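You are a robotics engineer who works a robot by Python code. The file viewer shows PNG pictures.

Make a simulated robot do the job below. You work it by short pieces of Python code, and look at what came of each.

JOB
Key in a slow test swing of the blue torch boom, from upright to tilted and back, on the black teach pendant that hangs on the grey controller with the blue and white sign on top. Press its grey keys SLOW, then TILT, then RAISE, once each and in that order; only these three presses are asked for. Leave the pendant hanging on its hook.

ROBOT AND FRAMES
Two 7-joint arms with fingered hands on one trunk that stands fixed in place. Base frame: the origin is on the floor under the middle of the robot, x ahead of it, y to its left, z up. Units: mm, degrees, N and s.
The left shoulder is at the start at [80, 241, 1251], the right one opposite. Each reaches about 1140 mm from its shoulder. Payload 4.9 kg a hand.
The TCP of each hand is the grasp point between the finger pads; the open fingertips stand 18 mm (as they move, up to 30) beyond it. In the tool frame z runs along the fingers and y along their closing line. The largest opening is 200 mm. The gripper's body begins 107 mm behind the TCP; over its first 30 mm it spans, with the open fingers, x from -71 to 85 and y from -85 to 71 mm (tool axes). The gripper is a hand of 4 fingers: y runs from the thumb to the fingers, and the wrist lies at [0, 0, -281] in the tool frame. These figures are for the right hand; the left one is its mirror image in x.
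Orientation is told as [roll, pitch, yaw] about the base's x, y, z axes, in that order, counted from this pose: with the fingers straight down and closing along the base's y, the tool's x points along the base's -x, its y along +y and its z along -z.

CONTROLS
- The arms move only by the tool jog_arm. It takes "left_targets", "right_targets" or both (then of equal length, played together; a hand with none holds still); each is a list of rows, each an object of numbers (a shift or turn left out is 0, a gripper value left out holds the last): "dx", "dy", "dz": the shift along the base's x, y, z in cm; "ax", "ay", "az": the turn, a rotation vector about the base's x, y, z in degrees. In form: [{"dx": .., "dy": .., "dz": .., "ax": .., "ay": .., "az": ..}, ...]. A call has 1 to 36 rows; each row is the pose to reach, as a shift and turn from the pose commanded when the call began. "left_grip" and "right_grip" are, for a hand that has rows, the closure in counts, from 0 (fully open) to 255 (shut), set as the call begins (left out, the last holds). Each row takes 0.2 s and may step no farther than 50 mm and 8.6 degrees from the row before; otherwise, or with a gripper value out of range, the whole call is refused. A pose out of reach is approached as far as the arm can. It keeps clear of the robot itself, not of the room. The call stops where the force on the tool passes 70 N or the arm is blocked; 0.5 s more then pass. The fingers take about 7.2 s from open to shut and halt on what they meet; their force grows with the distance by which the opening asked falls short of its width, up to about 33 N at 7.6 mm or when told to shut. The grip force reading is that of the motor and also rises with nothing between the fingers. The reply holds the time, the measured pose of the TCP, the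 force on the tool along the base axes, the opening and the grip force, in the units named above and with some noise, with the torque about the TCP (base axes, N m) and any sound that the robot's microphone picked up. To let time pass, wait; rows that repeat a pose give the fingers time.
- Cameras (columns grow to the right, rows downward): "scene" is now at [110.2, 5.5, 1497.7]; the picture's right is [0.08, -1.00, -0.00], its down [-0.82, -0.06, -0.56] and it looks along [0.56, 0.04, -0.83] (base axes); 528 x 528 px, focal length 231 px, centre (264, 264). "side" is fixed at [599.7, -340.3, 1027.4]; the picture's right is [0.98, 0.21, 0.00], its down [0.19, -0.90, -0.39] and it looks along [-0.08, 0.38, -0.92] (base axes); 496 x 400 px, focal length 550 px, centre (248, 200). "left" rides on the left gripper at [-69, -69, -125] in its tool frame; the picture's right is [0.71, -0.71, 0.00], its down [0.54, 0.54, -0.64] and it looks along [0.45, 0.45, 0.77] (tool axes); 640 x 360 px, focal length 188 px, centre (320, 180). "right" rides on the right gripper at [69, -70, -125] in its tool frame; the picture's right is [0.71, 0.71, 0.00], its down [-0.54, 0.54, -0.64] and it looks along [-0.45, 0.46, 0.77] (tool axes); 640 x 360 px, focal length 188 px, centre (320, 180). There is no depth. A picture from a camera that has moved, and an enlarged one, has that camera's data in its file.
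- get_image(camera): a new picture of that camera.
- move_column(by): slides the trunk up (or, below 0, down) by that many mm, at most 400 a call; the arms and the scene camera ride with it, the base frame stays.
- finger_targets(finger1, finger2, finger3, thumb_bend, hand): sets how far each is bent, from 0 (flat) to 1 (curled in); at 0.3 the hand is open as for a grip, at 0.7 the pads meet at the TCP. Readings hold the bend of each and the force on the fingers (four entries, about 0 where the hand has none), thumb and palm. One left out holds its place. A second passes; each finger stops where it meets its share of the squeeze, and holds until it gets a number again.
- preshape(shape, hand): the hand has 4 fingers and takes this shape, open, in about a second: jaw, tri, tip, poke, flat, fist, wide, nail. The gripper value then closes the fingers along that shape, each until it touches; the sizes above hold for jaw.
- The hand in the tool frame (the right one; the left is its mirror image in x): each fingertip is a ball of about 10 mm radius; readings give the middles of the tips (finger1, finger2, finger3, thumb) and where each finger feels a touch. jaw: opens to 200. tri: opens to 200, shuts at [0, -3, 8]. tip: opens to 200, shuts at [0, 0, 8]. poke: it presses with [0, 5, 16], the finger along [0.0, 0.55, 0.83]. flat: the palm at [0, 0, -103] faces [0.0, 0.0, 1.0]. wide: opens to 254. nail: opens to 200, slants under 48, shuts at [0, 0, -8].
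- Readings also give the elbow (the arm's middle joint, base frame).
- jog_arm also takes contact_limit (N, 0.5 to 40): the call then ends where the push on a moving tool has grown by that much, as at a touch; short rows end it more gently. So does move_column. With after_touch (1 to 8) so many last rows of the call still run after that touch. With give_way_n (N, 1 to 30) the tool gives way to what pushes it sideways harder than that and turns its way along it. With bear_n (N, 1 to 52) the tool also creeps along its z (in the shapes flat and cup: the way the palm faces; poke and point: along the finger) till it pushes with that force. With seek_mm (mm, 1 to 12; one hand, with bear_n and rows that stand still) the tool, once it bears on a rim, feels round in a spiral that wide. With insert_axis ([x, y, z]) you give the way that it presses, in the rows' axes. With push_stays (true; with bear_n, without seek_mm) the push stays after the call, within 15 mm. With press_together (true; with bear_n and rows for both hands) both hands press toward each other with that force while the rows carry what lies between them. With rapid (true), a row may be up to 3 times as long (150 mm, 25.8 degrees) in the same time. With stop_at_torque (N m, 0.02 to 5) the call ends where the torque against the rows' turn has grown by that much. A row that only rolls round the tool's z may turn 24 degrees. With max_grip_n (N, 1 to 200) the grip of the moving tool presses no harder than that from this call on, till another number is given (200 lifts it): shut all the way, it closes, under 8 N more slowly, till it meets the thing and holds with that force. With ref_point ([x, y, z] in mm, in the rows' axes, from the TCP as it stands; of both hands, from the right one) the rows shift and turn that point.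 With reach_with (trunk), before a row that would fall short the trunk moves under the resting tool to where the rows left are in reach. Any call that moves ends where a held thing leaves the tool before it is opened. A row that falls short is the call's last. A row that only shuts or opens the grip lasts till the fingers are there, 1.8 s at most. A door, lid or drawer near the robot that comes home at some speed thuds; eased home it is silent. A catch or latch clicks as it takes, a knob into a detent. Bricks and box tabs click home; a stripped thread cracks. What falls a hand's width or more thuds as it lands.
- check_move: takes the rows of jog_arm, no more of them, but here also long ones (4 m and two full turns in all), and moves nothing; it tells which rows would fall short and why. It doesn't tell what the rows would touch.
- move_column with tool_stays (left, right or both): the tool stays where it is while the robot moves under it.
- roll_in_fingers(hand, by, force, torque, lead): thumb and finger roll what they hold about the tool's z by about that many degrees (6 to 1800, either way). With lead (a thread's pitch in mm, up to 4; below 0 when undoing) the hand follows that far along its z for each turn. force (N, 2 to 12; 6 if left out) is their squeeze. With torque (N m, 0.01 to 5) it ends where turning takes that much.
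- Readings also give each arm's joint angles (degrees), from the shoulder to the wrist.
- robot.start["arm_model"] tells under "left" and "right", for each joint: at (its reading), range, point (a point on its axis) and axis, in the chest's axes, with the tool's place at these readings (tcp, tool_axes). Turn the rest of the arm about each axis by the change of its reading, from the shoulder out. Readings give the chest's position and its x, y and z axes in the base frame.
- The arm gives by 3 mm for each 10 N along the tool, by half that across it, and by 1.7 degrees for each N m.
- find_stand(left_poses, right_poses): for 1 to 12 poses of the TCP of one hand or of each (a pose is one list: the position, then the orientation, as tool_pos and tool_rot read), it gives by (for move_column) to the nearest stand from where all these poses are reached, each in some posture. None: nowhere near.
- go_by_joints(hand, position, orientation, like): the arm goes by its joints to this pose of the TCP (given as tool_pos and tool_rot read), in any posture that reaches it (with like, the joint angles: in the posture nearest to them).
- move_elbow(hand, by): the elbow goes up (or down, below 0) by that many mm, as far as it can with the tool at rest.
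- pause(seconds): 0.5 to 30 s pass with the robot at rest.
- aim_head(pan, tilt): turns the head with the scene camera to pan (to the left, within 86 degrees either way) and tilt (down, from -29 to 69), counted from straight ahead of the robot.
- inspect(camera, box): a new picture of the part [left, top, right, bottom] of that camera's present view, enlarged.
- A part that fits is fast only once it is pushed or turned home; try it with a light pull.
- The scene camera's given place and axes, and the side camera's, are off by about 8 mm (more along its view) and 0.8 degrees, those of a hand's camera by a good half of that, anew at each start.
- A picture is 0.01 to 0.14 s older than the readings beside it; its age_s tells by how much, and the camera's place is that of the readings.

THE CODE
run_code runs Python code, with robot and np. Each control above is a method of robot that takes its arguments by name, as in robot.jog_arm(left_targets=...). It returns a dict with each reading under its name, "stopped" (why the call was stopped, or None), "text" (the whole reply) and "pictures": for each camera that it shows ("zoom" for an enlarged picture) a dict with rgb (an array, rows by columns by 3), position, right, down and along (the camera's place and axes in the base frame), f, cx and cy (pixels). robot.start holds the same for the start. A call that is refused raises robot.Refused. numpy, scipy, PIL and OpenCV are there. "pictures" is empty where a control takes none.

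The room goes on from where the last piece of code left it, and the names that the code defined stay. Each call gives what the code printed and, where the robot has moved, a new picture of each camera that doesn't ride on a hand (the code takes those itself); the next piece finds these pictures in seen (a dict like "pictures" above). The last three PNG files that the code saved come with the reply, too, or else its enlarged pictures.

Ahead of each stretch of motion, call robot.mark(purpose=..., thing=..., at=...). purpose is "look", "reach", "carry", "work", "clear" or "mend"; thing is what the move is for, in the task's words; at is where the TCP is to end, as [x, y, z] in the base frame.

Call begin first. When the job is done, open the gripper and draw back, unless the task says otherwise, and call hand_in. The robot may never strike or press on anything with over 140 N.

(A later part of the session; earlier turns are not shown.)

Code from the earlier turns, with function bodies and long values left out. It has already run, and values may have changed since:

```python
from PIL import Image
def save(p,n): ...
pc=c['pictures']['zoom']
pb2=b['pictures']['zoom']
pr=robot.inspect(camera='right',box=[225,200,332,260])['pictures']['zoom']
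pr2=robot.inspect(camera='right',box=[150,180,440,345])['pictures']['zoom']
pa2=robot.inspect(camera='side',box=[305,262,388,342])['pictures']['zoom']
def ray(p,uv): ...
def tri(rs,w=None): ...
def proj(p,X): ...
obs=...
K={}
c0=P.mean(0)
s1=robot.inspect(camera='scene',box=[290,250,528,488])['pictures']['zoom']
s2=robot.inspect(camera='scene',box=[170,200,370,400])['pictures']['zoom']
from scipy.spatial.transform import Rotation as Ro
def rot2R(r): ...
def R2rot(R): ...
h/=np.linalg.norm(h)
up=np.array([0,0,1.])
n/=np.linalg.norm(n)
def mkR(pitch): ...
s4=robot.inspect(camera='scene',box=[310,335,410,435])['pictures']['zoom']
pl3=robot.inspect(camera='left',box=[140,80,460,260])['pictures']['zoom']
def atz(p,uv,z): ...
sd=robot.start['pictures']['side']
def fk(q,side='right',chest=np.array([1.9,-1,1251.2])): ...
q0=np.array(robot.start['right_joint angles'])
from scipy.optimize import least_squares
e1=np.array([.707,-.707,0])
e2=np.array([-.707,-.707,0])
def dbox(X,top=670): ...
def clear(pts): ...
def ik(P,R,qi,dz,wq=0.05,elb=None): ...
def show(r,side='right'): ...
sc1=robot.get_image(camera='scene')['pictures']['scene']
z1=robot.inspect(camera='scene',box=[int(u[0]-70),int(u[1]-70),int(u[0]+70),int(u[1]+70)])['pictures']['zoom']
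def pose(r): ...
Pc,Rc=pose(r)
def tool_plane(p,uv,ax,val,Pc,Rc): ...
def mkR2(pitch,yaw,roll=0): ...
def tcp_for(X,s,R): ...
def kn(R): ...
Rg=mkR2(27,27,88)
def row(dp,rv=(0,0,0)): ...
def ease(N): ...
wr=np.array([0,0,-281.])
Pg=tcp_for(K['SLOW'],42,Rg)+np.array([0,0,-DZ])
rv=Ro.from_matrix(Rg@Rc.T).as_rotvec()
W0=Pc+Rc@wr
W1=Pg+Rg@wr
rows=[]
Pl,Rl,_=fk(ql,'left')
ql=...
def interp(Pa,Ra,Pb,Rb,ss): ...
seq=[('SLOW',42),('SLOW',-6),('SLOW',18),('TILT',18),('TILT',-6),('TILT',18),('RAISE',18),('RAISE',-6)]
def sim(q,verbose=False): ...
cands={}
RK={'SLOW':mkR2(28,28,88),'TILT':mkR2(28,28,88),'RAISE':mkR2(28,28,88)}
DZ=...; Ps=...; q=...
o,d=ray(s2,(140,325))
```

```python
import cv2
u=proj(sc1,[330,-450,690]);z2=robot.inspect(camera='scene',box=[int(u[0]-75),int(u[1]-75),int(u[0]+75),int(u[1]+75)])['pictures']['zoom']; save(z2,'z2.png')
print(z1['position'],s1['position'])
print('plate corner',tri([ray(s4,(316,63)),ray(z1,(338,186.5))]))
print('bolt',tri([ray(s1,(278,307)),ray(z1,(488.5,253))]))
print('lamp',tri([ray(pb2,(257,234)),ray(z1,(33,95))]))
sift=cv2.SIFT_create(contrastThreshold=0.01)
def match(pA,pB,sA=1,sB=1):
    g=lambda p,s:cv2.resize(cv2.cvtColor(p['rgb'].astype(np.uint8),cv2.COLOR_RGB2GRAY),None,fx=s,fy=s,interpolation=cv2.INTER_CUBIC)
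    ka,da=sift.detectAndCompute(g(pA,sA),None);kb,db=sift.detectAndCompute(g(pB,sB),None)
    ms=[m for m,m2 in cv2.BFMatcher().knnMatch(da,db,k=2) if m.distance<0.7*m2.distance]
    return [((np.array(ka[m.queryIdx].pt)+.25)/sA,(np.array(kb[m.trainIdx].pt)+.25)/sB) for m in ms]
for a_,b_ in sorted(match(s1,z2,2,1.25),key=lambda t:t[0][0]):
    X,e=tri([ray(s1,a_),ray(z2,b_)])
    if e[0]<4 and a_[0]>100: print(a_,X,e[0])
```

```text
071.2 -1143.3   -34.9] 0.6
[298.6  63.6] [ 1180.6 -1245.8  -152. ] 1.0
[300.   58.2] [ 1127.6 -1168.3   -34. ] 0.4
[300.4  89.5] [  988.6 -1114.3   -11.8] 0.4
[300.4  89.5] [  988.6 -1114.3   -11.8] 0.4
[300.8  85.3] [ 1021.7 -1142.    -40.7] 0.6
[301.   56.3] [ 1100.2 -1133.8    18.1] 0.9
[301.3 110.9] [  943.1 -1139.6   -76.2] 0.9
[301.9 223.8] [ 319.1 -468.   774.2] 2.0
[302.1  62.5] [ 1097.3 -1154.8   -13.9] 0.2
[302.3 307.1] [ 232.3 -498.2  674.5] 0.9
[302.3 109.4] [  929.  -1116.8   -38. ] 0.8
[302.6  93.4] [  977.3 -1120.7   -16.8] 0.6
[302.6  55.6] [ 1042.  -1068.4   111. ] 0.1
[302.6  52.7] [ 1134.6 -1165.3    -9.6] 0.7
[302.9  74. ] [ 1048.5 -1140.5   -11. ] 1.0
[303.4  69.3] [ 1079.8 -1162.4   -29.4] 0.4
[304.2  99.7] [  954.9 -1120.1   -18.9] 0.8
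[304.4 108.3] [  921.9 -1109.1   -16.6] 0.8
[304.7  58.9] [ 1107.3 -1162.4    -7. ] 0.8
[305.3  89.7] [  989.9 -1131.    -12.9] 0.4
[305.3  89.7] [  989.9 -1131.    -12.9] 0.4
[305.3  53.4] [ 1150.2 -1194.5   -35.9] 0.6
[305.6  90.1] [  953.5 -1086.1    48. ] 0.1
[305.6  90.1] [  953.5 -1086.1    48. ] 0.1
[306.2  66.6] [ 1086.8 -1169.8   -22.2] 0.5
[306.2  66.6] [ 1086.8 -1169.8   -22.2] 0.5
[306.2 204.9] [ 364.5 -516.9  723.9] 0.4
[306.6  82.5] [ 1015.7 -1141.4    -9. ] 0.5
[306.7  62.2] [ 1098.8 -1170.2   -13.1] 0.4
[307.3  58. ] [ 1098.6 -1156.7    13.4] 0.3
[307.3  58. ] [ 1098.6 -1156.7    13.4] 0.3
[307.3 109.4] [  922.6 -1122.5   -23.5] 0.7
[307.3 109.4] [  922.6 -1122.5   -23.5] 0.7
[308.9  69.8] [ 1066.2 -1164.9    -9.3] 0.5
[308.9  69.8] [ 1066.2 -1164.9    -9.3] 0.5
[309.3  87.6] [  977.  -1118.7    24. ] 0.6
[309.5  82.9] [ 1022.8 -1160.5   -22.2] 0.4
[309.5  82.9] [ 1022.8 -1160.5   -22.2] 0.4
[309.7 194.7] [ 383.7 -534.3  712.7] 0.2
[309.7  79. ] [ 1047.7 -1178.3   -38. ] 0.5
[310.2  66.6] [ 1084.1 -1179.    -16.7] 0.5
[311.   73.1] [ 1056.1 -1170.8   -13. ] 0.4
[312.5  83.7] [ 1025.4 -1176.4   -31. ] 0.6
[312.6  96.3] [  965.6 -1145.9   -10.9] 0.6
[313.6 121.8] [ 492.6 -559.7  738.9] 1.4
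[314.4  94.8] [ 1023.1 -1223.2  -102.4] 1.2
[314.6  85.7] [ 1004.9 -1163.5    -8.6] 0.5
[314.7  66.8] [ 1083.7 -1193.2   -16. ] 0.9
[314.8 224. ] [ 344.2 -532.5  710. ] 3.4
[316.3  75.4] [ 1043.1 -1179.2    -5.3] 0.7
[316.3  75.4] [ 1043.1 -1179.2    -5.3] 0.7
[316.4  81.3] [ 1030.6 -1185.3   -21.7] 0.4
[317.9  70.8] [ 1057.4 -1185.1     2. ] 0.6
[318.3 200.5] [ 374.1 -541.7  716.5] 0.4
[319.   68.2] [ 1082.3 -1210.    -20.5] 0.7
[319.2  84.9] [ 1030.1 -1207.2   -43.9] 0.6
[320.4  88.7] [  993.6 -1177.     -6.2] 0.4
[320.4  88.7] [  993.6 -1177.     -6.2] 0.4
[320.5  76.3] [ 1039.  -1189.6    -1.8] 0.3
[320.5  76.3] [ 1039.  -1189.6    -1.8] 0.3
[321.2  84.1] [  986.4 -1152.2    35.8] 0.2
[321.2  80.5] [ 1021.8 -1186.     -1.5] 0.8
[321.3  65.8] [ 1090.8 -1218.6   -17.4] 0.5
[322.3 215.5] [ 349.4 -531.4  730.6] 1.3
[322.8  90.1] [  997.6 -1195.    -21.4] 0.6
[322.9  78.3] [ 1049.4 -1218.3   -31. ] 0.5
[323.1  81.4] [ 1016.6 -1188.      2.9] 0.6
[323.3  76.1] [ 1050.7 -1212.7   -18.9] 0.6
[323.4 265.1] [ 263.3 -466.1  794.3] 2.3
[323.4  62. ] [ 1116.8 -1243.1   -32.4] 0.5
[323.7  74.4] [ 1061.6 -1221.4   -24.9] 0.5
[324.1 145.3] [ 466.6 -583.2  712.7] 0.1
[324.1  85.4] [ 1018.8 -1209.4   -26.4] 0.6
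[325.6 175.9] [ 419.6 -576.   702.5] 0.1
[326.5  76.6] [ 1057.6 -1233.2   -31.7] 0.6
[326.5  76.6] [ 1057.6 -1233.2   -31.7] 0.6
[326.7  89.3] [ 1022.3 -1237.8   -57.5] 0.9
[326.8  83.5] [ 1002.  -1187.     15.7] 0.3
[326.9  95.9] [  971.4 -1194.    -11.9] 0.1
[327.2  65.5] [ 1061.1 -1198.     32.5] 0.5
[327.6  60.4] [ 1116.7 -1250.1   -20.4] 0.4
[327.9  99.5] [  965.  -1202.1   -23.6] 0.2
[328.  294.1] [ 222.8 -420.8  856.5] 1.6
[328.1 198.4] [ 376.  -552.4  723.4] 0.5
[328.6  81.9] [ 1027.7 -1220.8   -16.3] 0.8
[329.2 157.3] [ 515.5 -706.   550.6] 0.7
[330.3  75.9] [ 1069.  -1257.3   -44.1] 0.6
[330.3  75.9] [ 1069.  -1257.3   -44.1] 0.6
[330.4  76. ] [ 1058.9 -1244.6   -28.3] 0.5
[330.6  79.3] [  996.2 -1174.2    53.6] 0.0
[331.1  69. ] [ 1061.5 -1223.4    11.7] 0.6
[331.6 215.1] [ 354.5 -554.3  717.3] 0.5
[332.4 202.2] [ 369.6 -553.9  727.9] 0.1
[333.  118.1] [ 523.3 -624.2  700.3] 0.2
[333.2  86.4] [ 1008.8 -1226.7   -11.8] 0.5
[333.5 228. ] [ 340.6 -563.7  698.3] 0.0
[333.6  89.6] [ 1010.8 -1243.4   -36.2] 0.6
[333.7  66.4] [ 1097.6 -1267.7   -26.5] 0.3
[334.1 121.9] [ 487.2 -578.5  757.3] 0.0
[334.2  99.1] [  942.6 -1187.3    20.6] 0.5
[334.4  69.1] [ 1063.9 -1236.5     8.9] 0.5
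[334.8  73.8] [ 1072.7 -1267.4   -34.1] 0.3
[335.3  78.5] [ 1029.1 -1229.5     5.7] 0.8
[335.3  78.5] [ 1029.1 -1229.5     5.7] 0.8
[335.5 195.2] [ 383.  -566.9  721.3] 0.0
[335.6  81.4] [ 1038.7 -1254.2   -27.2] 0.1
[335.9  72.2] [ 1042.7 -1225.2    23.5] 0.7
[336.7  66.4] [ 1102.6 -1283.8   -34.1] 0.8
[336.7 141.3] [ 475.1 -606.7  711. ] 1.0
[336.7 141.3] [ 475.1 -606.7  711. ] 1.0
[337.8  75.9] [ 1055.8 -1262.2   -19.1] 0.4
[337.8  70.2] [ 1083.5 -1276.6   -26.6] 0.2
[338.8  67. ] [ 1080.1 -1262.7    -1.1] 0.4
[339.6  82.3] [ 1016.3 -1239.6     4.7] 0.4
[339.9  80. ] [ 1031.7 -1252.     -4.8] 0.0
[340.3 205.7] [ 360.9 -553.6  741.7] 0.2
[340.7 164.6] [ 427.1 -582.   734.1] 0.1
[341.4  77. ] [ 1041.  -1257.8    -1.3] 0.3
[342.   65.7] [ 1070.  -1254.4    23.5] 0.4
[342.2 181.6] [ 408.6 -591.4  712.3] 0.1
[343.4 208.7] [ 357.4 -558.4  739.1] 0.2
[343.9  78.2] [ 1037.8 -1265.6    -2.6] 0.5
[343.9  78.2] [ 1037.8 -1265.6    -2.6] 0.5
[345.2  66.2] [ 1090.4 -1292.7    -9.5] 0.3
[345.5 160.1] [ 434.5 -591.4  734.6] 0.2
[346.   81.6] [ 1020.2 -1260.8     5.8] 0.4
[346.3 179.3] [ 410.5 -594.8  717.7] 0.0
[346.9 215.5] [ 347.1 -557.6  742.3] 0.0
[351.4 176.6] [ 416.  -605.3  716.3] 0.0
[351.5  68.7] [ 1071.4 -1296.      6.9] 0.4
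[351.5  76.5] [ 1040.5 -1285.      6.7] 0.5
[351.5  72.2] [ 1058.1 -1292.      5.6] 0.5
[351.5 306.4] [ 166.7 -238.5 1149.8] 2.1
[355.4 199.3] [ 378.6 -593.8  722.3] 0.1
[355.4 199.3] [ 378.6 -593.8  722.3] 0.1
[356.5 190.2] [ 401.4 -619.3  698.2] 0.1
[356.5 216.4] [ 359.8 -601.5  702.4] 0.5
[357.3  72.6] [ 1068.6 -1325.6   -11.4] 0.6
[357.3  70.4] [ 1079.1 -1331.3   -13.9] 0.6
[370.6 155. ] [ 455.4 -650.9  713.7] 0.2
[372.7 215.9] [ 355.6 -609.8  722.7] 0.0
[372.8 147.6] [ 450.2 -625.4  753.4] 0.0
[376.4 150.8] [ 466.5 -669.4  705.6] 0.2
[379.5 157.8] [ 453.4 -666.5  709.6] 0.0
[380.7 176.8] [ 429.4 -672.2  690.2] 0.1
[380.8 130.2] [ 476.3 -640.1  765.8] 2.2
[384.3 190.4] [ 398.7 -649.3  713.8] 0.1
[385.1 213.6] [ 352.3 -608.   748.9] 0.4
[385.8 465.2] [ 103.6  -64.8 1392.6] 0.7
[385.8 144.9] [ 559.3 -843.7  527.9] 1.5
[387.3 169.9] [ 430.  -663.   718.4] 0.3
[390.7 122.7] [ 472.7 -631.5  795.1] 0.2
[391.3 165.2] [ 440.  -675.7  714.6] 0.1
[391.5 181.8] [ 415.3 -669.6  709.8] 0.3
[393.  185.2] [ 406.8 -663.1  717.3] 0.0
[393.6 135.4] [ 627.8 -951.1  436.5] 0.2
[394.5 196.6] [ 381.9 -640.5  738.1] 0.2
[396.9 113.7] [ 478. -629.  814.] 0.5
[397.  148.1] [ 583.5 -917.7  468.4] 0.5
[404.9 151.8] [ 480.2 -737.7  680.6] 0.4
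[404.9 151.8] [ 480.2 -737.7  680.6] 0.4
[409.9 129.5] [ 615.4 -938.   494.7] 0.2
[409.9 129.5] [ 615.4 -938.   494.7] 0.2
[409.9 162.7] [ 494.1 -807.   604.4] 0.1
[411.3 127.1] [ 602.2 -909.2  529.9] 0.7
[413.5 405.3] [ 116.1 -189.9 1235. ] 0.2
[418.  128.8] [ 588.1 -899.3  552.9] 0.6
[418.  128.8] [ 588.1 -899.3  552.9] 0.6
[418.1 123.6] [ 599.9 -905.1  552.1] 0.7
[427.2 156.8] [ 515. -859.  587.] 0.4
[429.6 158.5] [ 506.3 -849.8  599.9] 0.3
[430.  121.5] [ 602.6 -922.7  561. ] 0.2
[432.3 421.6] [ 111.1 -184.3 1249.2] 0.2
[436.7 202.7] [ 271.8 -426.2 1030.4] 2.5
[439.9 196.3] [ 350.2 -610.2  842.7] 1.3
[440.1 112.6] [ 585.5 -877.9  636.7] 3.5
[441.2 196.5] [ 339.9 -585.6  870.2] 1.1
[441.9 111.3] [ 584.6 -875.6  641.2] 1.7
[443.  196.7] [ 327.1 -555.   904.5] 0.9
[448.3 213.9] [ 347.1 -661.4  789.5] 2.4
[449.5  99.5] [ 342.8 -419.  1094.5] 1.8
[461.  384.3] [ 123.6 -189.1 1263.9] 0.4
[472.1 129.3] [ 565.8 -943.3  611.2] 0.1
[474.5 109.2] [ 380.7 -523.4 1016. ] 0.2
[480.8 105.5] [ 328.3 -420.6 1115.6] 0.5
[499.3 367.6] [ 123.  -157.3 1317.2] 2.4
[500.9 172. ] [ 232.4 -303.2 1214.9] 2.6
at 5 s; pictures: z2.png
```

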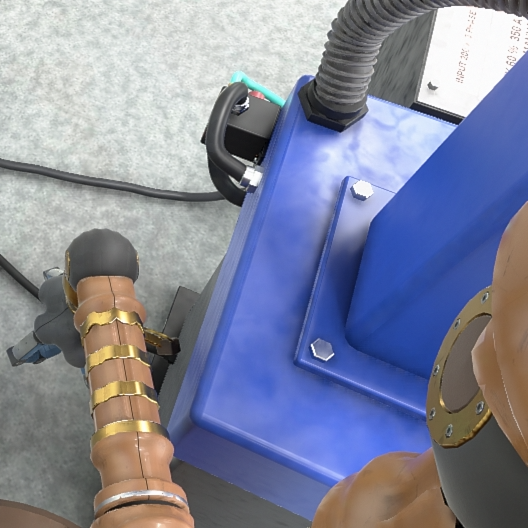

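```python
def dbox1(X,c,z0,z1_):
    v=X-np.array([c[0],c[1],0.]);a=np.maximum(0,np.maximum(-(v@e1),v@e1-450));b=np.maximum(0,-(v@e2));cc=np.maximum(0,np.maximum(v[...,2]-z1_,z0-v[...,2]))
    return np.sqrt(a*a+b*b+cc*cc)
def dbox(X): return np.minimum(dbox1(X,(212,-282),620,725),dbox1(X,(208,-315),0,630))
def clear(pts):
    s=np.linspace(0,1,25)[:,None]
    X=np.vstack([pts[i]*(1-s)+pts[i+1]*s for i in (2,3,4,5)])
    return dbox(X).min()
DZ=-255
RK={'SLOW':mkR2(27,26,90),'TILT':mkR2(27,26,90),'RAISE':mkR2(27,26,90)};Rg=RK['SLOW'];print(kn(Rg))
Pg=tcp_for(K['SLOW'],38,Rg)+np.array([0,0,-DZ])
rv=Ro.from_matrix(Rg@Rc.T).as_rotvec();W0=Pc+Rc@wr;W1=Pg+Rg@wr
rows=[];q=q0.copy();cl=[]
for s in ease(16):
    R=Ro.from_rotvec(rv*s).as_matrix()@Rc;P=W0*(1-s)+W1*s-R@wr
    rows.append(row(P-Pc,np.degrees(rv*s)))
    q,e,pts=ik(P,R,q,0,wq=0.2);cl.append(round(clear(pts)))
print(cl,P,q,pts[3],pts[5]);print('descent',[round(clear(pts+np.array([0,0,d]))) for d in range(0,-260,-32)]);sim(q)
for tilt in (10,15,20):
    ql=np.array(robot.start['left_joint angles']);Pl,Rl,_=fk(ql,'left')
    lrv=np.array([-.36,-.93,0])*tilt;Rl=Ro.from_rotvec(np.radians(lrv)).as_matrix()@Rl
    for dz in (0,-130,-255):
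        ch=np.array([1.9,-1,1251.2+dz]);qi=ql.copy()
        ql=least_squares(lambda q:np.r_[fk(q,'left',ch)[0]-Pl,300*Ro.from_matrix(fk(q,'left',ch)[1]@Rl.T).as_rotvec(),0.1*(q-qi)],qi).x
        print(tilt,dz,ql,fk(ql,'left',ch)[2][[3,5]].round().tolist())
    print('  tips',[(Pl+Rl@np.array(t)).round().tolist() for t in robot.start['left_fingertips']])
    print(robot.check_move(left_targets=[row([0,0,0],lrv),row([0,0,255],lrv)])['text'])
```

```text
[17.6 17.5 52.7]
[54, 55, 57, 58, 60, 62, 65, 67, 69, 71, 73, 75, 77, 78, 79, 79] [ 630.7 -158.   483.2] [ 61.8 -15.4 -38.9  78.3  64.6 -41.3 -95.4] [  61.7 -152.4  811.8] [ 405.9 -267.6  610.8]
descent [79, 79, 79, 83, 97, 111, 111, 111, 111]
   -> [119, 117, 101, 100, 101, 72, 65] 0.0 [ 58.8  -1.6 -50.6  73.6  65.4 -32.7 -79.8] [ 114.8 -237.1  548.9]
10 0 [-23.8  -7.5   2.2  91.9   0.1 -74.4 111.6] [[65.0, 249.0, 803.0], [443.0, 99.0, 722.0]]
10 -130 [-23.8  -8.2   2.2 110.6   0.2 -92.4 111.6] [[60.0, 251.0, 673.0], [443.0, 99.0, 722.0]]
10 -255 [ -23.7   -3.6    2.4  124.1    0.1 -110.5  111.4] [[93.0, 236.0, 548.0], [443.0, 99.0, 722.0]]
  tips [[599.0, 82.0, 456.0], [491.0, 191.0, 431.0], [382.0, 80.0, 420.0], [489.0, -28.0, 444.0]]
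every row is in reach
left fingertips at the last pose, as now bent (base frame): [[599.0, 83.0, 709.0], [491.0, 192.0, 684.0], [382.0, 81.0, 673.0], [490.0, -28.0, 698.0]]
15 0 [-23.8 -10.4   2.   93.8   0.1 -68.5 111.8] [[44.0, 258.0, 804.0], [421.0, 108.0, 717.0]]
15 -130 [-23.8 -11.3   2.1 112.7   0.2 -86.4 111.8] [[38.0, 261.0, 675.0], [421.0, 108.0, 717.0]]
15 -255 [ -23.7   -7.     2.3  126.6    0.1 -104.7  111.5] [[69.0, 247.0, 547.0], [421.0, 108.0, 717.0]]
  tips [[598.0, 82.0, 465.0], [492.0, 191.0, 428.0], [385.0, 80.0, 412.0], [489.0, -28.0, 448.0]]
every row is in reach
left fingertips at the last pose, as now bent (base frame): [[598.0, 83.0, 718.0], [493.0, 191.0, 681.0], [385.0, 80.0, 665.0], [490.0, -28.0, 702.0]]
20 0 [-23.8 -13.1   1.9  95.2   0.1 -62.2 112. ] [[25.0, 266.0, 806.0], [399.0, 116.0, 709.0]]
20 -130 [-23.7 -14.4   2.  114.4   0.2 -80.  111.9] [[15.0, 270.0, 678.0], [399.0, 116.0, 709.0]]
20 -255 [-23.7 -10.5   2.1 128.8   0.2 -98.4 111.7] [[44.0, 258.0, 549.0], [399.0, 116.0, 709.0]]
  tips [[596.0, 83.0, 473.0], [494.0, 190.0, 425.0], [388.0, 78.0, 403.0], [489.0, -28.0, 451.0]]
every row is in reach
left fingertips at the last pose, as now bent (base frame): [[596.0, 84.0, 726.0], [494.0, 191.0, 678.0], [388.0, 79.0, 657.0], [490.0, -28.0, 705.0]]
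at 5 s; pictures: scene, side
```

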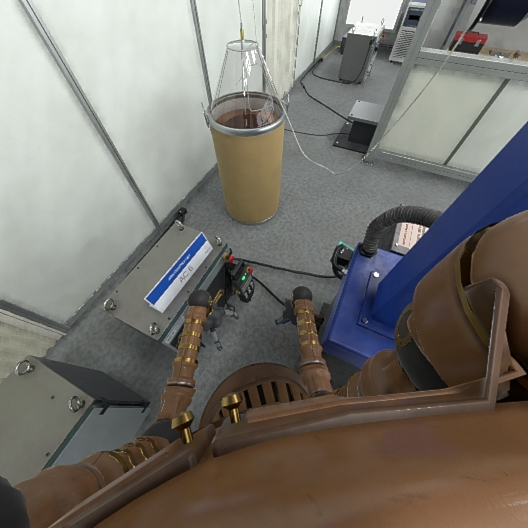

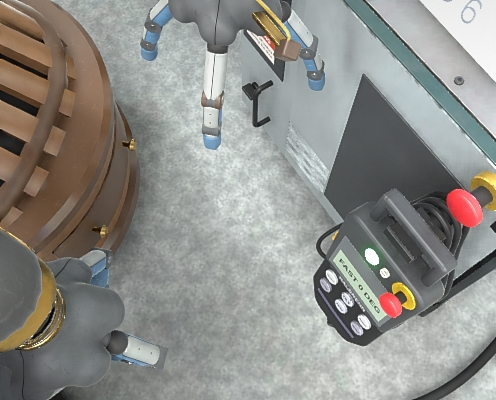

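```python
ql_,e,pts=ik(Pg,Rg,q,0,elb=-140);ql_,e,pts=ik(Pg,Rg,ql_,0);print(ql_,pts[3])
cl=[round(clear(fk(q0*(1-s)+ql_*s)[2])) for s in np.linspace(0,1,11)];print(cl)
assert min(cl)>=cl[0]
robot.mark(purpose='reach',thing='SLOW key of the teach pendant',at=[float(x) for x in tcp_for(K['SLOW'],38,Rg)])
r=robot.go_by_joints(hand='right',position=[float(x) for x in Pg],orientation=[float(x) for x in R2rot(Rg)],like=[float(x) for x in ql_])
show(r)
rr1=robot.get_image(camera='right')['pictures']['right']; save(rr1,'r.png')
sc=robot.get_image(camera='scene')['pictures']['scene']
u=proj(sc,[400,-220,560]);z3=robot.inspect(camera='scene',box=[int(u[0]-85),int(u[1]-85),int(u[0]+85),int(u[1]+85)])['pictures']['zoom']; save(z3,'z1.png')
```

```text
[ 67.4 -16.7 -41.6  78.2  63.1 -43.2 -96.8] [  67.6 -140.1  814.3]
[54, 57, 60, 64, 67, 70, 73, 76, 80, 83, 86]
time: 8.3
right_tool_pos: [630.5, -158.5, 482.4]
right_tool_rot: [62.9, 0.1, -63.7]
right_contact_force: [-0.2, -1.0, 0.2]
right_wrist_torque: [-0.04, -0.03, -0.01]
right_grip_width: 0.1
right_gripper_force: 0.0
right_shape: poke
right_bend: [0.75, 0.75, 0.75, 0.8]
right_finger forces: [0.0, 0.0, 0.1, 0.0, 0.0, 0.1]
right_fingertips: [[34.6, -0.5, -39.1], [0.5, 35.1, -38.7], [-33.7, -0.1, -38.7], [0.2, -0.7, 7.6]]
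right_joint angles: [61.6, -15.4, -38.5, 78.8, 64.4, -41.9, -95.3]
right_elbow: [58.1, -151.9, 811.9]
trunk travel left (down, up): [-269.0, 571.0]
chest position: [2.2, -0.8, 1250.7]
chest axes: [[1.0, 0.0, -0.0023], [0.0, 1.0, 0.0001], [0.0023, -0.0001, 1.0]]
head pan, tilt: [-20.0, 57.9]
at 8 s; pictures: scene, side, r.png, z1.png
```

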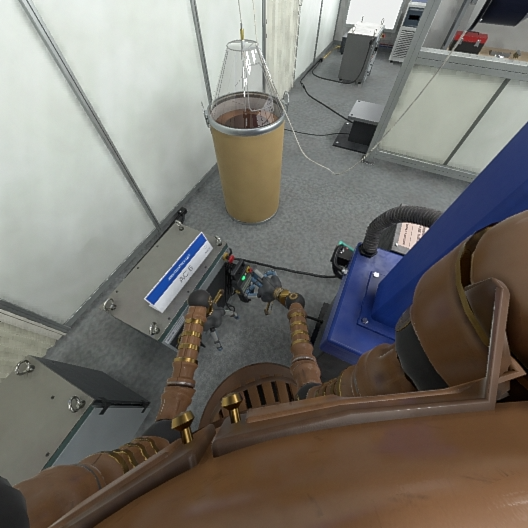

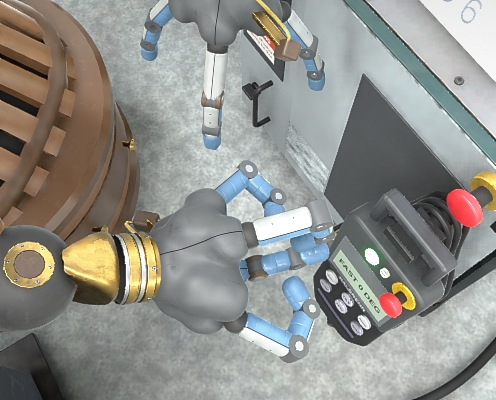

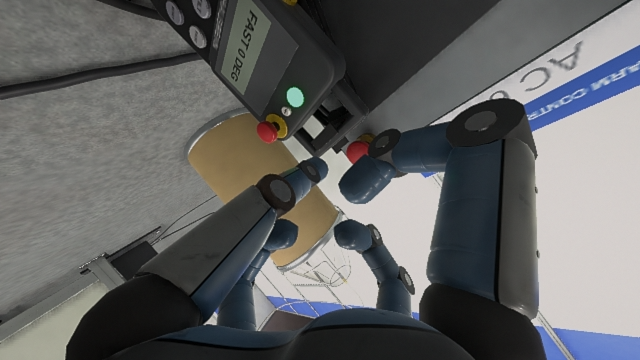

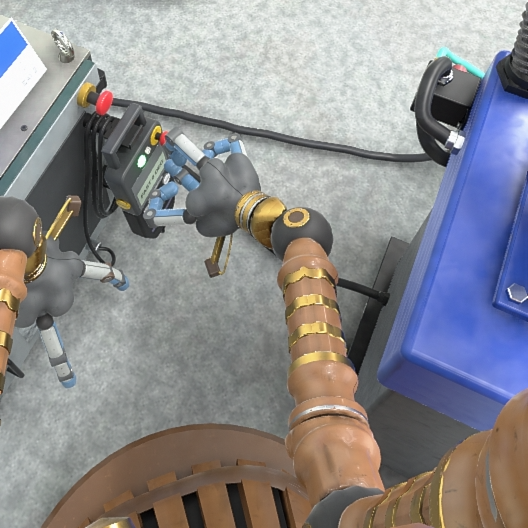

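```python
X,e=tri([ray(rr1,(295,97)),ray(pr2,(261,294)),ray(pc,(270,193))]);print('lamp',X,e)
assert np.linalg.norm(X-[702,-125,400])<12
lrv=np.array([-.36,-.93,0])*14
r=robot.jog_arm(left_targets=[row(-h*10*s,lrv*s) for s in ease(4)]);print(r['stopped'],r['left_tool_pos'],r['left_joint angles'])
by=float(tcp_for(K['SLOW'],38,Rg)[2]-r['right_tool_pos'][2]);print(by)
r=robot.move_column(by=by,tool_stays='left');print(r['text'])
rr2=robot.get_image(camera='right')['pictures']['right']; save(rr2,'r.png')
u=proj(rr2,K['FAST']/2+K['TILT']/2);print(u,[proj(rr2,K[k]) for k in K])
zr=robot.inspect(camera='right',box=[int(u[0]-107),int(u[1]-60),int(u[0]+106),int(u[1]+60)])['pictures']['zoom']; save(zr,'zr.png')
zs=robot.inspect(camera='side',box=[255,245,390,354])['pictures']['zoom']; save(zs,'zs.png')
```

```text
lamp [ 705.1 -122.7  396.4] [3.3, 4.4, 3.8]
None [482.1, 75.2, 443.9] [-24.2, -10.1, 1.0, 94.0, -0.6, -70.3, 113.6]
-254.65555018181152
time: 13.3
left_tool_pos: [484.3, 73.7, 444.4]
left_tool_rot: [-5.0, -13.0, 0.9]
left_contact_force: [-0.5, 0.3, -0.1]
left_wrist_torque: [0.01, -0.03, 0.0]
left_grip_width: 199.9
left_gripper_force: 0.0
left_shape: jaw
left_bend: [0.3, 0.3, 0.3, 0.3]
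left_finger forces: [0.0, 0.0, 0.0, 0.1, 0.0, 0.0]
left_fingertips: [[-110.0, 0.0, 7.8], [-0.1, 110.1, 7.6], [109.7, -0.2, 7.6], [0.7, -109.4, 8.3]]
left_joint angles: [-24.0, -8.7, 1.0, 123.0, -0.6, -100.1, 113.0]
left_elbow: [56.5, 253.8, 586.7]
right_tool_pos: [629.9, -159.0, 266.6]
right_tool_rot: [62.9, 0.0, -64.1]
right_contact_force: [-0.5, -1.0, 0.4]
right_wrist_torque: [-0.02, 0.04, 0.0]
right_grip_width: 0.1
right_gripper_force: 0.1
right_shape: poke
right_bend: [0.75, 0.75, 0.75, 0.8]
right_finger forces: [0.0, 0.0, 0.0, 0.1, 0.0, 0.1]
right_fingertips: [[34.6, -0.5, -39.1], [0.5, 35.1, -38.7], [-33.7, -0.1, -38.7], [0.2, -0.7, 7.6]]
right_joint angles: [62.7, -15.9, -39.1, 79.0, 64.0, -41.8, -95.3]
right_elbow: [60.4, -148.8, 596.8]
right hand out of reach, approached as far as the arm can: row 1 (row 1: the arm would meet the robot's body; short by 38.0 mm and 0.0 degrees)
trunk travel left (down, up): [-52.0, 788.0]
chest position: [2.1, -0.0, 1033.9]
chest axes: [[1.0, 0.0, -0.002], [0.0, 1.0, 0.0], [0.002, 0.0, 1.0]]
head pan, tilt: [-20.0, 57.9]
[312.9 148.9] [array([344.2, 142.7]), array([323.5, 160. ]), array([307.6, 173.5]), array([320.5, 116.5]), array([302. , 137.5]), array([287.9, 153.8])]
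at 13 s; pictures: scene, side, r.png, zr.png, zs.png
```

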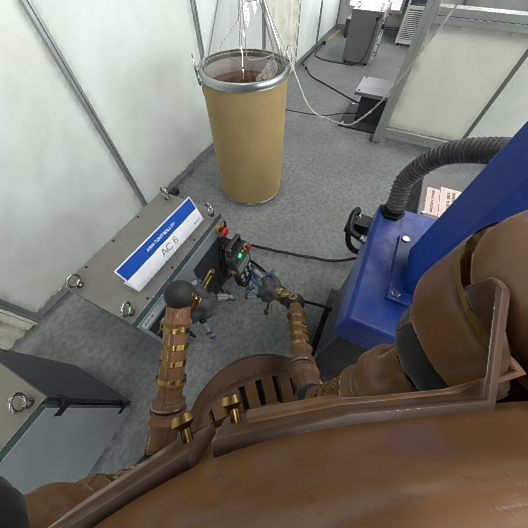

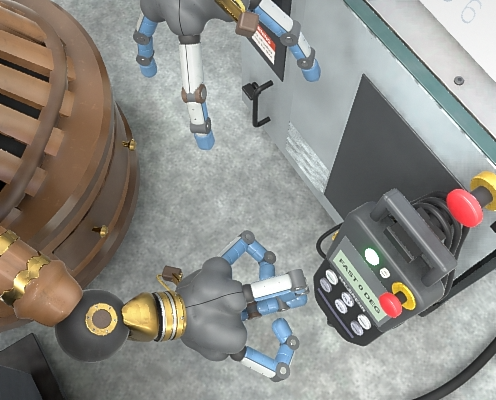

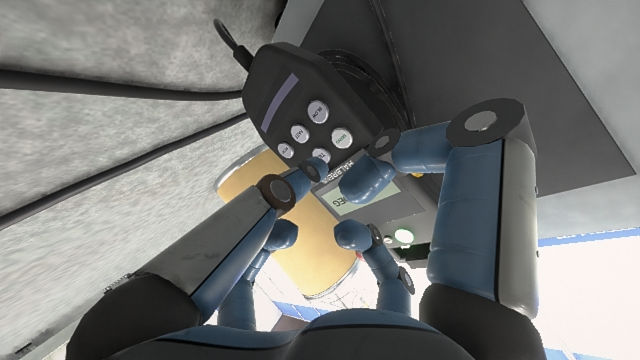

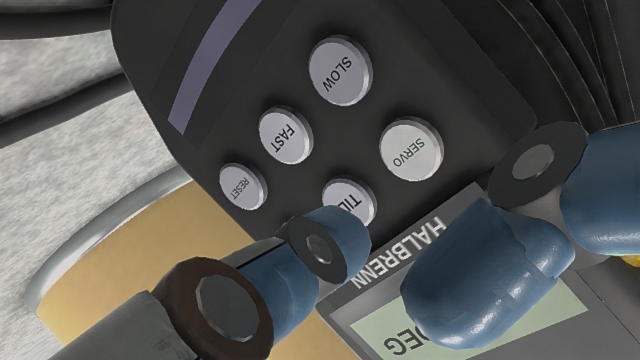

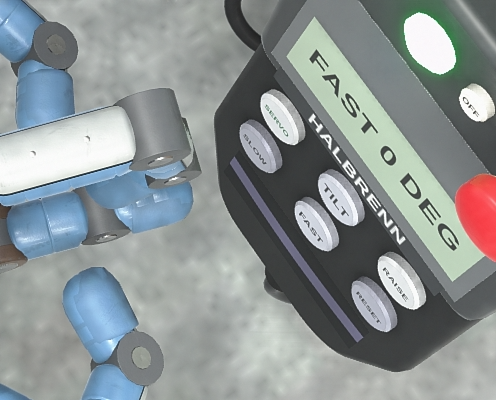

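```python
from PIL import ImageDraw
Pc,Rc=pose(r);tips=[Pc+Rc@np.array(t) for t in r['right_fingertips']]
def overlay(p,pts,name,sc=2):
    im=Image.fromarray(p['rgb'].astype(np.uint8));im=im.resize((im.width*sc,im.height*sc),Image.LANCZOS);d=ImageDraw.Draw(im)
    for X,rad,col in pts:
        u=proj(p,X)*sc;rp=sc*rad*p['f']/((np.array(X)-p['position'])@p['along'])
        d.ellipse([u[0]-rp,u[1]-rp,u[0]+rp,u[1]+rp],outline=col);d.line([u[0]-4,u[1],u[0]+4,u[1]],fill=col);d.line([u[0],u[1]-4,u[0],u[1]+4],fill=col)
    im.save(name)
pp=[(t,10,'red') for t in tips]+[(K[k],1,'yellow') for k in K]
zr2=robot.inspect(camera='right',box=[178,95,462,255])['pictures']['zoom']
sc=robot.get_image(camera='scene')['pictures']['scene']
u=proj(sc,[660,-160,260]);zc=robot.inspect(camera='scene',box=[int(u[0]-24),int(u[1]-24),int(u[0]+24),int(u[1]+24)])['pictures']['zoom']
overlay(zr2,pp,'o1.png');overlay(zs,pp,'o2.png');overlay(zc,pp,'o3.png')
for k in ('SLOW','TILT','RAISE'):
    print(k,robot.check_move(right_targets=[row(tcp_for(K[k],s,Rg)-Pc) for s in (20,12,5,-8)])['text'])
```

```text
SLOW every row is in reach
right fingertips at the last pose, as now bent (base frame): [[618.0, -110.0, 240.0], [647.0, -134.0, 270.0], [648.0, -171.0, 240.0], [670.0, -122.0, 219.0]]
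TILT every row is in reach
right fingertips at the last pose, as now bent (base frame): [[648.0, -134.0, 277.0], [676.0, -158.0, 307.0], [678.0, -195.0, 277.0], [700.0, -146.0, 255.0]]
RAISE every row is in reach
right fingertips at the last pose, as now bent (base frame): [[674.0, -161.0, 277.0], [703.0, -184.0, 307.0], [704.0, -222.0, 277.0], [727.0, -173.0, 255.0]]
at 13 s; pictures: scene, side, o1.png, o2.png, o3.png
```

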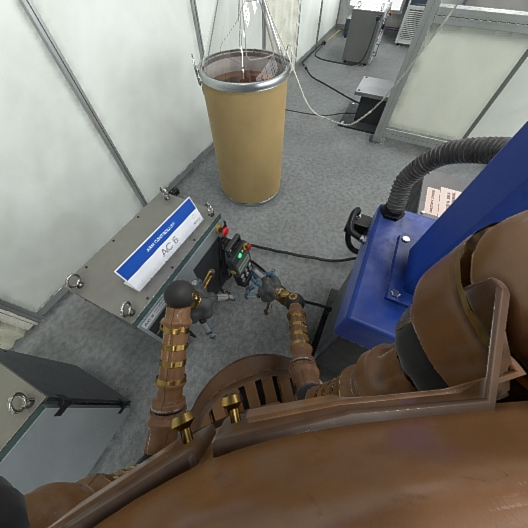

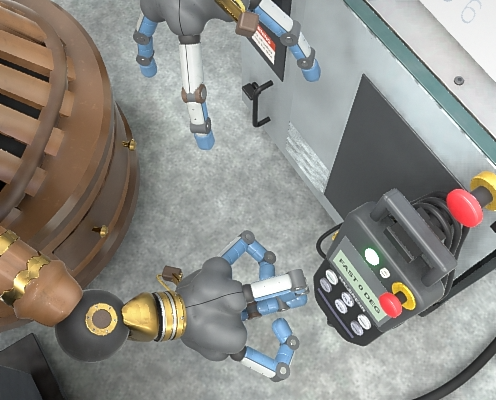

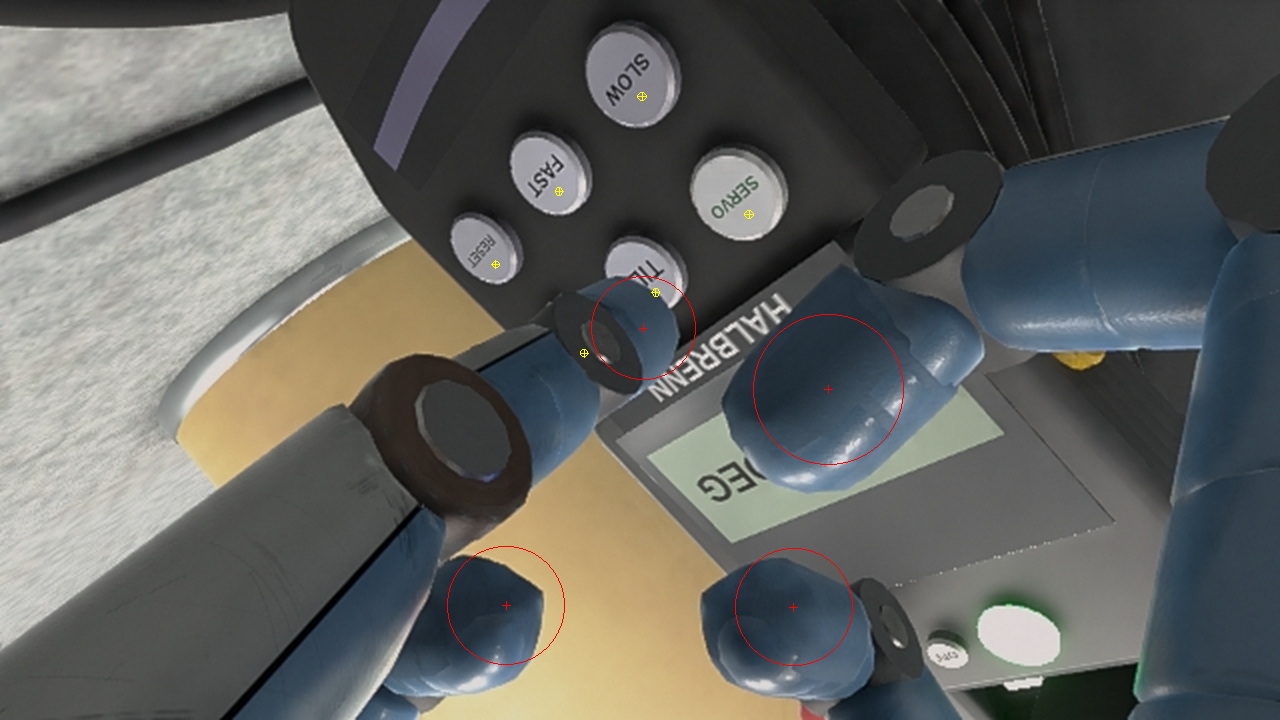

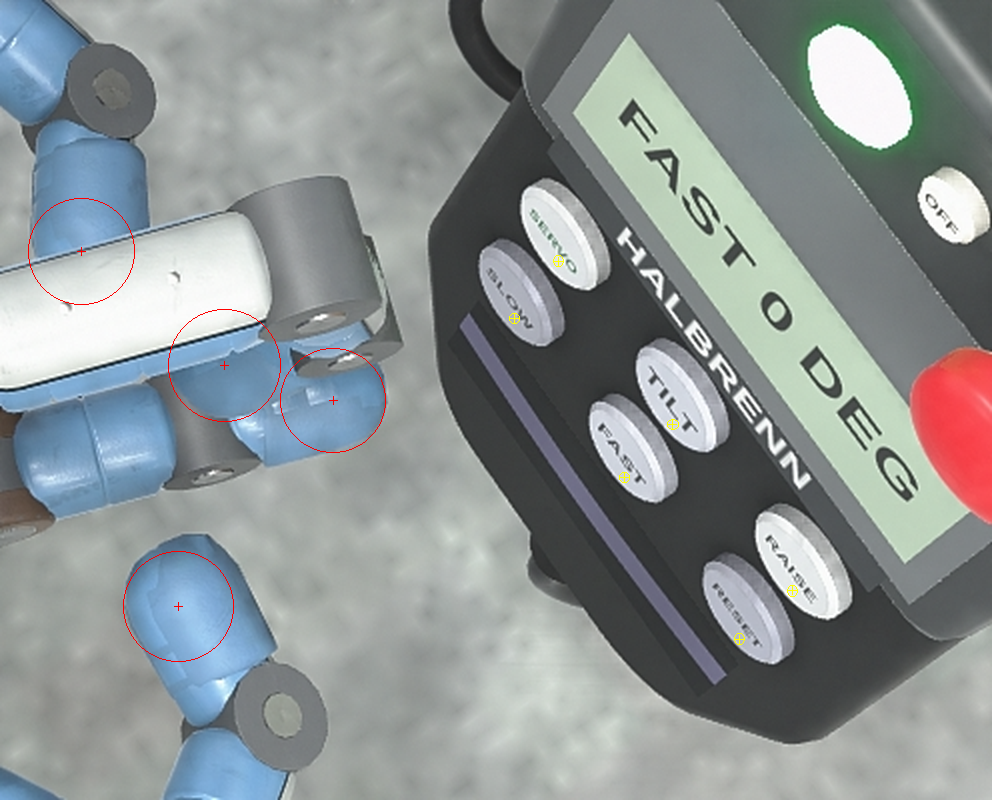

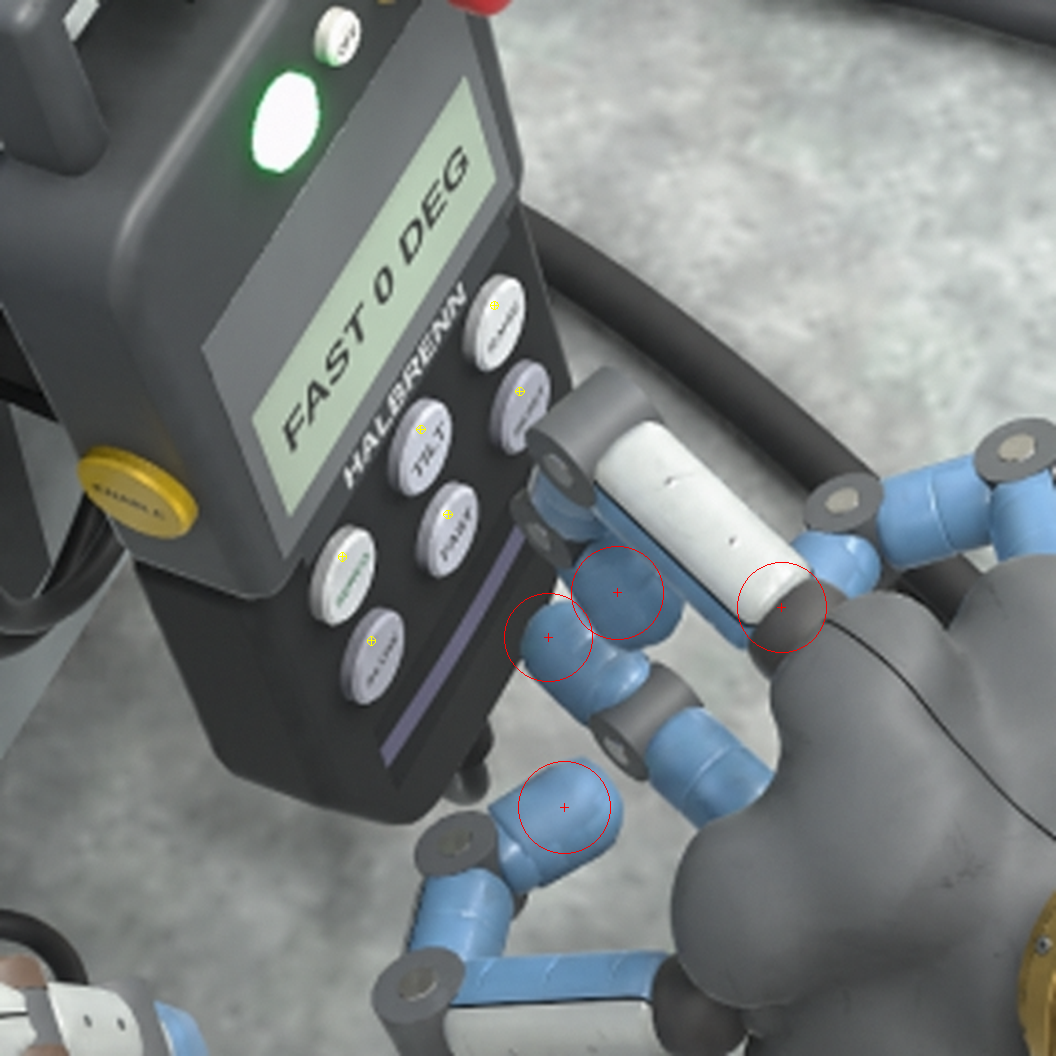

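```python
grid={'SERVO':(-1,.5),'TILT':(0,.5),'RAISE':(1,.5),'SLOW':(-1,-.5),'FAST':(0,-.5),'RESET':(1,-.5)}
O=[]
for k,v in obs.items(): O+=[(0,pa2,k,v[0]),(1,pb2,k,v[1]),(2,pr,k,v[2])]
for ci,p,dd in ((2,zr2,dict(SLOW=(628,78),FAST=(547,175),RESET=(483,250),SERVO=(736,196),TILT=(643,277))),
 (0,zs,dict(SLOW=(513,298),FAST=(626,453),RESET=(739,613),SERVO=(556,240),TILT=(672,400),RAISE=(794,567))),
 (1,zc,dict(SLOW=(378,658),FAST=(452,531),RESET=(525,409),SERVO=(349,578),TILT=(425,449),RAISE=(500,325)))):
    O+=[(ci,p,k,np.array(v)/2) for k,v in dd.items()]
OT=[(2,zr2,3,(627,330)),(2,zr2,0,(806,402)),(2,zr2,1,(778,615)),(2,zr2,2,(480,615)),(0,zs,3,(334,398)),(0,zs,2,(185,595)),(1,zc,3,(565,644)),(1,zc,0,(572,810))]
def pj(p,c,X):
    A=np.array([p['right'],p['down'],p['along']]);v=Ro.from_rotvec(np.radians(c[3:])).apply(A@(X-p['position'])-c[:3])
    return np.array([p['cx'],p['cy']])+p['f']*v[:2]/v[2],v[2]
Rp0=np.c_[np.cross(up,n)/np.linalg.norm(np.cross(up,n)),np.cross(n,np.cross(up,n))/np.linalg.norm(np.cross(up,n)),n]
def keys(x):
    Rp=Ro.from_rotvec(np.radians(x[3:6])).as_matrix()@Rp0
    return {k:x[:3]+Rp@np.array([g[0]*x[6],g[1]*x[7],0]) for k,g in grid.items()},Rp
def res(x):
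    KK,_=keys(x);C=x[8:].reshape(3,6);o=[]
    for ci,p,k,uv in O: u,z=pj(p,C[ci],KK[k]);o+=list((u-uv)*z/p['f']/0.8)
    for ci,p,i,uv in OT: u,z=pj(p,C[ci],tips[i]);o+=list((u-np.array(uv)/2)*z/p['f']/1.5)
    for ci in range(3):
        s=.55 if ci==2 else 1;o+=list(C[ci,:3]/(6*s))+list(C[ci,3:]/(.6*s))
    return np.array(o)
sol=least_squares(res,np.r_[c0,0,0,0,38,37,np.zeros(18)]);K2,Rp=keys(sol.x)
print(sol.x,np.sqrt(np.mean(sol.fun**2)),np.sqrt(np.diag(np.linalg.inv(sol.jac.T@sol.jac)))[:6])
for k in K2: print(k,K2[k],Rp.T@(K2[k]-K[k]))
print(np.round(Rp.T,3).tolist())
```

```text
[ 698.3 -144.3  235.8   -0.1    0.2    0.3   38.1   36.7    0.3    0.8
   -0.8    0.     0.    -0.3    1.1   -0.1   -1.1   -0.1    0.2    0.1
    3.    -0.8    1.7   -0.1   -0.1    0.1] 0.3060369971973778 [1.  0.6 1.  0.5 0.6 0.4]
SERVO [ 673.3 -115.6  254. ] [-2.8 -3.5 -2. ]
TILT [ 700.  -142.7  254. ] [-2.6 -3.4 -2.4]
RAISE [ 726.8 -169.7  253.9] [-2.2 -3.6 -2.4]
SLOW [ 669.9 -118.9  217.6] [-2.6 -3.3 -1.8]
FAST [ 696.7 -145.9  217.6] [-2.7 -3.3 -2.3]
RESET [ 723.4 -173.   217.5] [-2.7 -3.3 -2.2]
[[0.703, -0.711, -0.001], [0.092, 0.089, 0.992], [-0.705, -0.698, 0.128]]
at 13 s; pictures: none, as the robot has not moved
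```

```python
K=K2;n=Rp[:,2];ball=np.array(r['right_fingertips'][3])
def status(r,k):
    P,R=pose(r);t=P+R@np.array(r['right_fingertips'][3])
    pts=fk(np.array(r['right_joint angles']),chest=np.array(r['chest position']))[2]
    print('tip vs',k,Rp.T@(t-K[k])-[0,0,10],'arm axis to blue machine',round(clear(pts)))
def looks():
    global zr,zs,zc
    zr=robot.inspect(camera='right',box=[213,110,426,230])['pictures']['zoom'];save(zr,'zr.png')
    zs=robot.inspect(camera='side',box=[280,240,415,349])['pictures']['zoom'];save(zs,'zs.png')
    sc=robot.get_image(camera='scene')['pictures']['scene']
    u=proj(sc,[685,-145,280]);zc=robot.inspect(camera='scene',box=[int(u[0]-26),int(u[1]-26),int(u[0]+26),int(u[1]+26)])['pictures']['zoom'];save(zc,'zc.png')
Pt=tcp_for(K['SLOW'],8,Rg);rvv=np.degrees(Ro.from_matrix(Rg@Rc.T).as_rotvec())
robot.mark(purpose='reach',thing='SLOW key of the teach pendant',at=[float(x) for x in Pt])
rows=[row((Pt-Pc)*s,rvv*s) for s in ease(5)]
print(robot.check_move(right_targets=rows)['text'],K['SLOW']+18*n)
r=robot.jog_arm(right_targets=rows);show(r);status(r,'SLOW');looks()
```

```text
every row is in reach
right fingertips at the last pose, as now bent (base frame): [[606.0, -118.0, 242.0], [635.0, -142.0, 272.0], [636.0, -179.0, 242.0], [659.0, -130.0, 220.0]] [ 657.2 -131.4  219.9]
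time: 14.5
right_tool_pos: [652.7, -134.7, 224.3]
right_tool_rot: [62.9, 0.0, -64.1]
right_contact_force: [0.5, 0.0, -0.6]
right_wrist_torque: [-0.03, 0.03, 0.04]
right_grip_width: 0.1
right_gripper_force: 0.1
right_shape: poke
right_bend: [0.75, 0.75, 0.75, 0.8]
right_finger forces: [0.0, 0.0, 0.0, 0.0, 0.0, 0.0]
right_fingertips: [[34.6, -0.5, -39.1], [0.5, 35.1, -38.7], [-33.7, -0.1, -38.7], [0.2, -0.7, 7.6]]
right_joint angles: [62.6, -8.7, -49.6, 66.6, 77.2, -31.4, -101.9]
right_elbow: [88.1, -191.0, 588.2]
right joints allow a turn about the tool's z of: [290.0, -70.0]
trunk travel left (down, up): [-52.0, 788.0]
chest position: [2.3, -0.2, 1033.9]
chest axes: [[1.0, 0.0, -0.0022], [0.0, 1.0, 0.0002], [0.0022, -0.0002, 1.0]]
head pan, tilt: [-20.0, 57.9]
tip vs SLOW [1.  0.4 7.4] arm axis to blue machine 109
at 15 s; pictures: scene, side, zr.png, zs.png, zc.png
```

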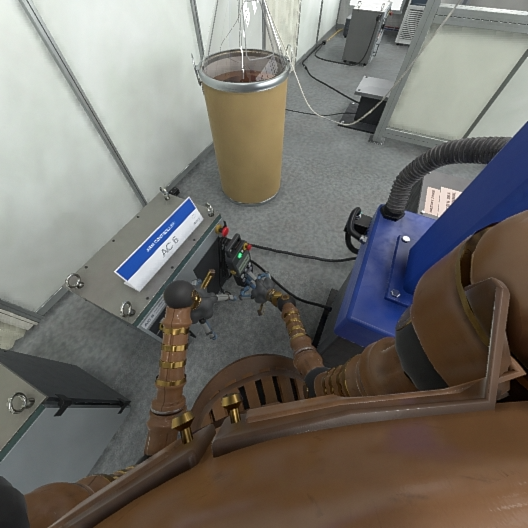

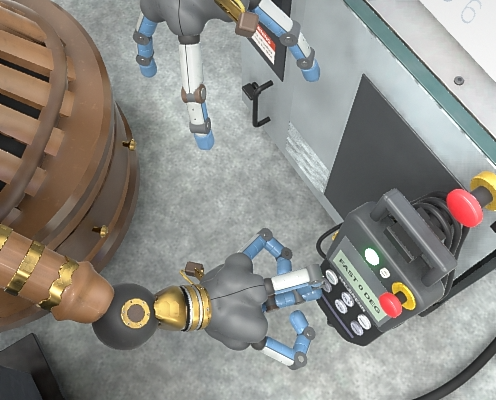

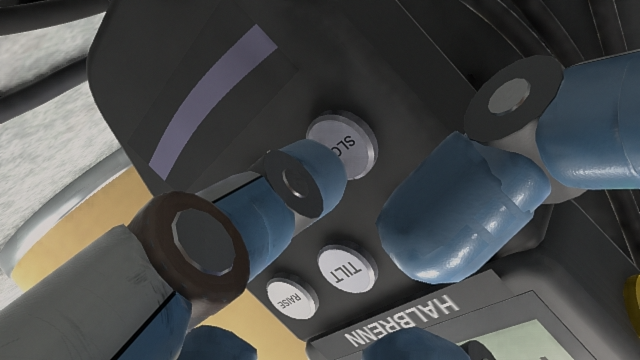

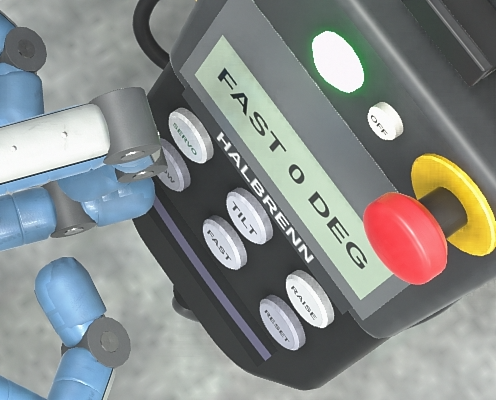

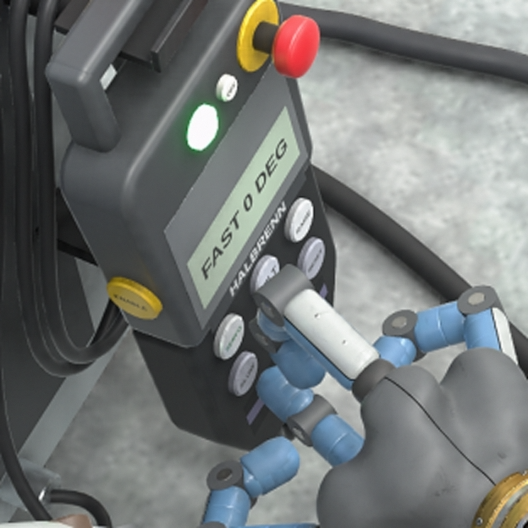

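```python
def press(k,r,lim=5,deep=12,step=1.5):
    P,R=pose(r);t=P+R@np.array(r['right_fingertips'][3]);off=Rp.T@(t-K[k])-[0,0,10]
    lat=-(Rp[:,0]*off[0]+Rp[:,1]*off[1]);L=off[2]+deep
    robot.mark(purpose='work',thing=k+' key of the teach pendant',at=[float(x) for x in P+lat-n*(off[2]+3)])
    ds=np.linspace(0,L,int(np.ceil(L/step))+1)[1:]
    rows=[row(lat*min(1,(i+1)/2)-n*d) for i,d in enumerate(ds)]+[row(lat-n*(L-10)),row(lat-n*(L-21))]
    return robot.jog_arm(right_targets=rows,contact_limit=lim,after_touch=2)
r=press('SLOW',r);show(r);status(r,'SLOW');looks()
```

```text
time: 17.7
right_tool_pos: [643.2, -139.6, 225.0]
right_tool_rot: [62.9, 0.0, -64.1]
right_contact_force: [-1.0, -0.2, 0.1]
right_wrist_torque: [0.0, 0.02, -0.02]
right_grip_width: 0.1
right_gripper_force: 0.1
right_shape: poke
right_bend: [0.75, 0.75, 0.75, 0.8]
right_finger forces: [0.0, 0.0, 0.0, 0.0, 0.0, 0.0]
right_fingertips: [[34.6, -0.5, -39.1], [0.5, 35.1, -38.7], [-33.7, -0.1, -38.7], [0.2, -0.7, 7.6]]
right_joint angles: [62.4, -10.3, -46.3, 67.9, 75.5, -33.7, -102.5]
right_elbow: [83.7, -180.4, 590.9]
right joints allow a turn about the tool's z of: [290.0, -70.0]
a touch in row 9; it went on from row 14
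trunk travel left (down, up): [-52.0, 788.0]
chest position: [2.2, -0.0, 1033.9]
chest axes: [[1.0, 0.0001, -0.0021], [-0.0001, 1.0, 0.0001], [0.0021, -0.0001, 1.0]]
head pan, tilt: [-20.0, 57.9]
heard: click
tip vs SLOW [-2.2 -0.2 17.6] arm axis to blue machine 110
at 18 s; pictures: scene, side, zr.png, zs.png, zc.png
```

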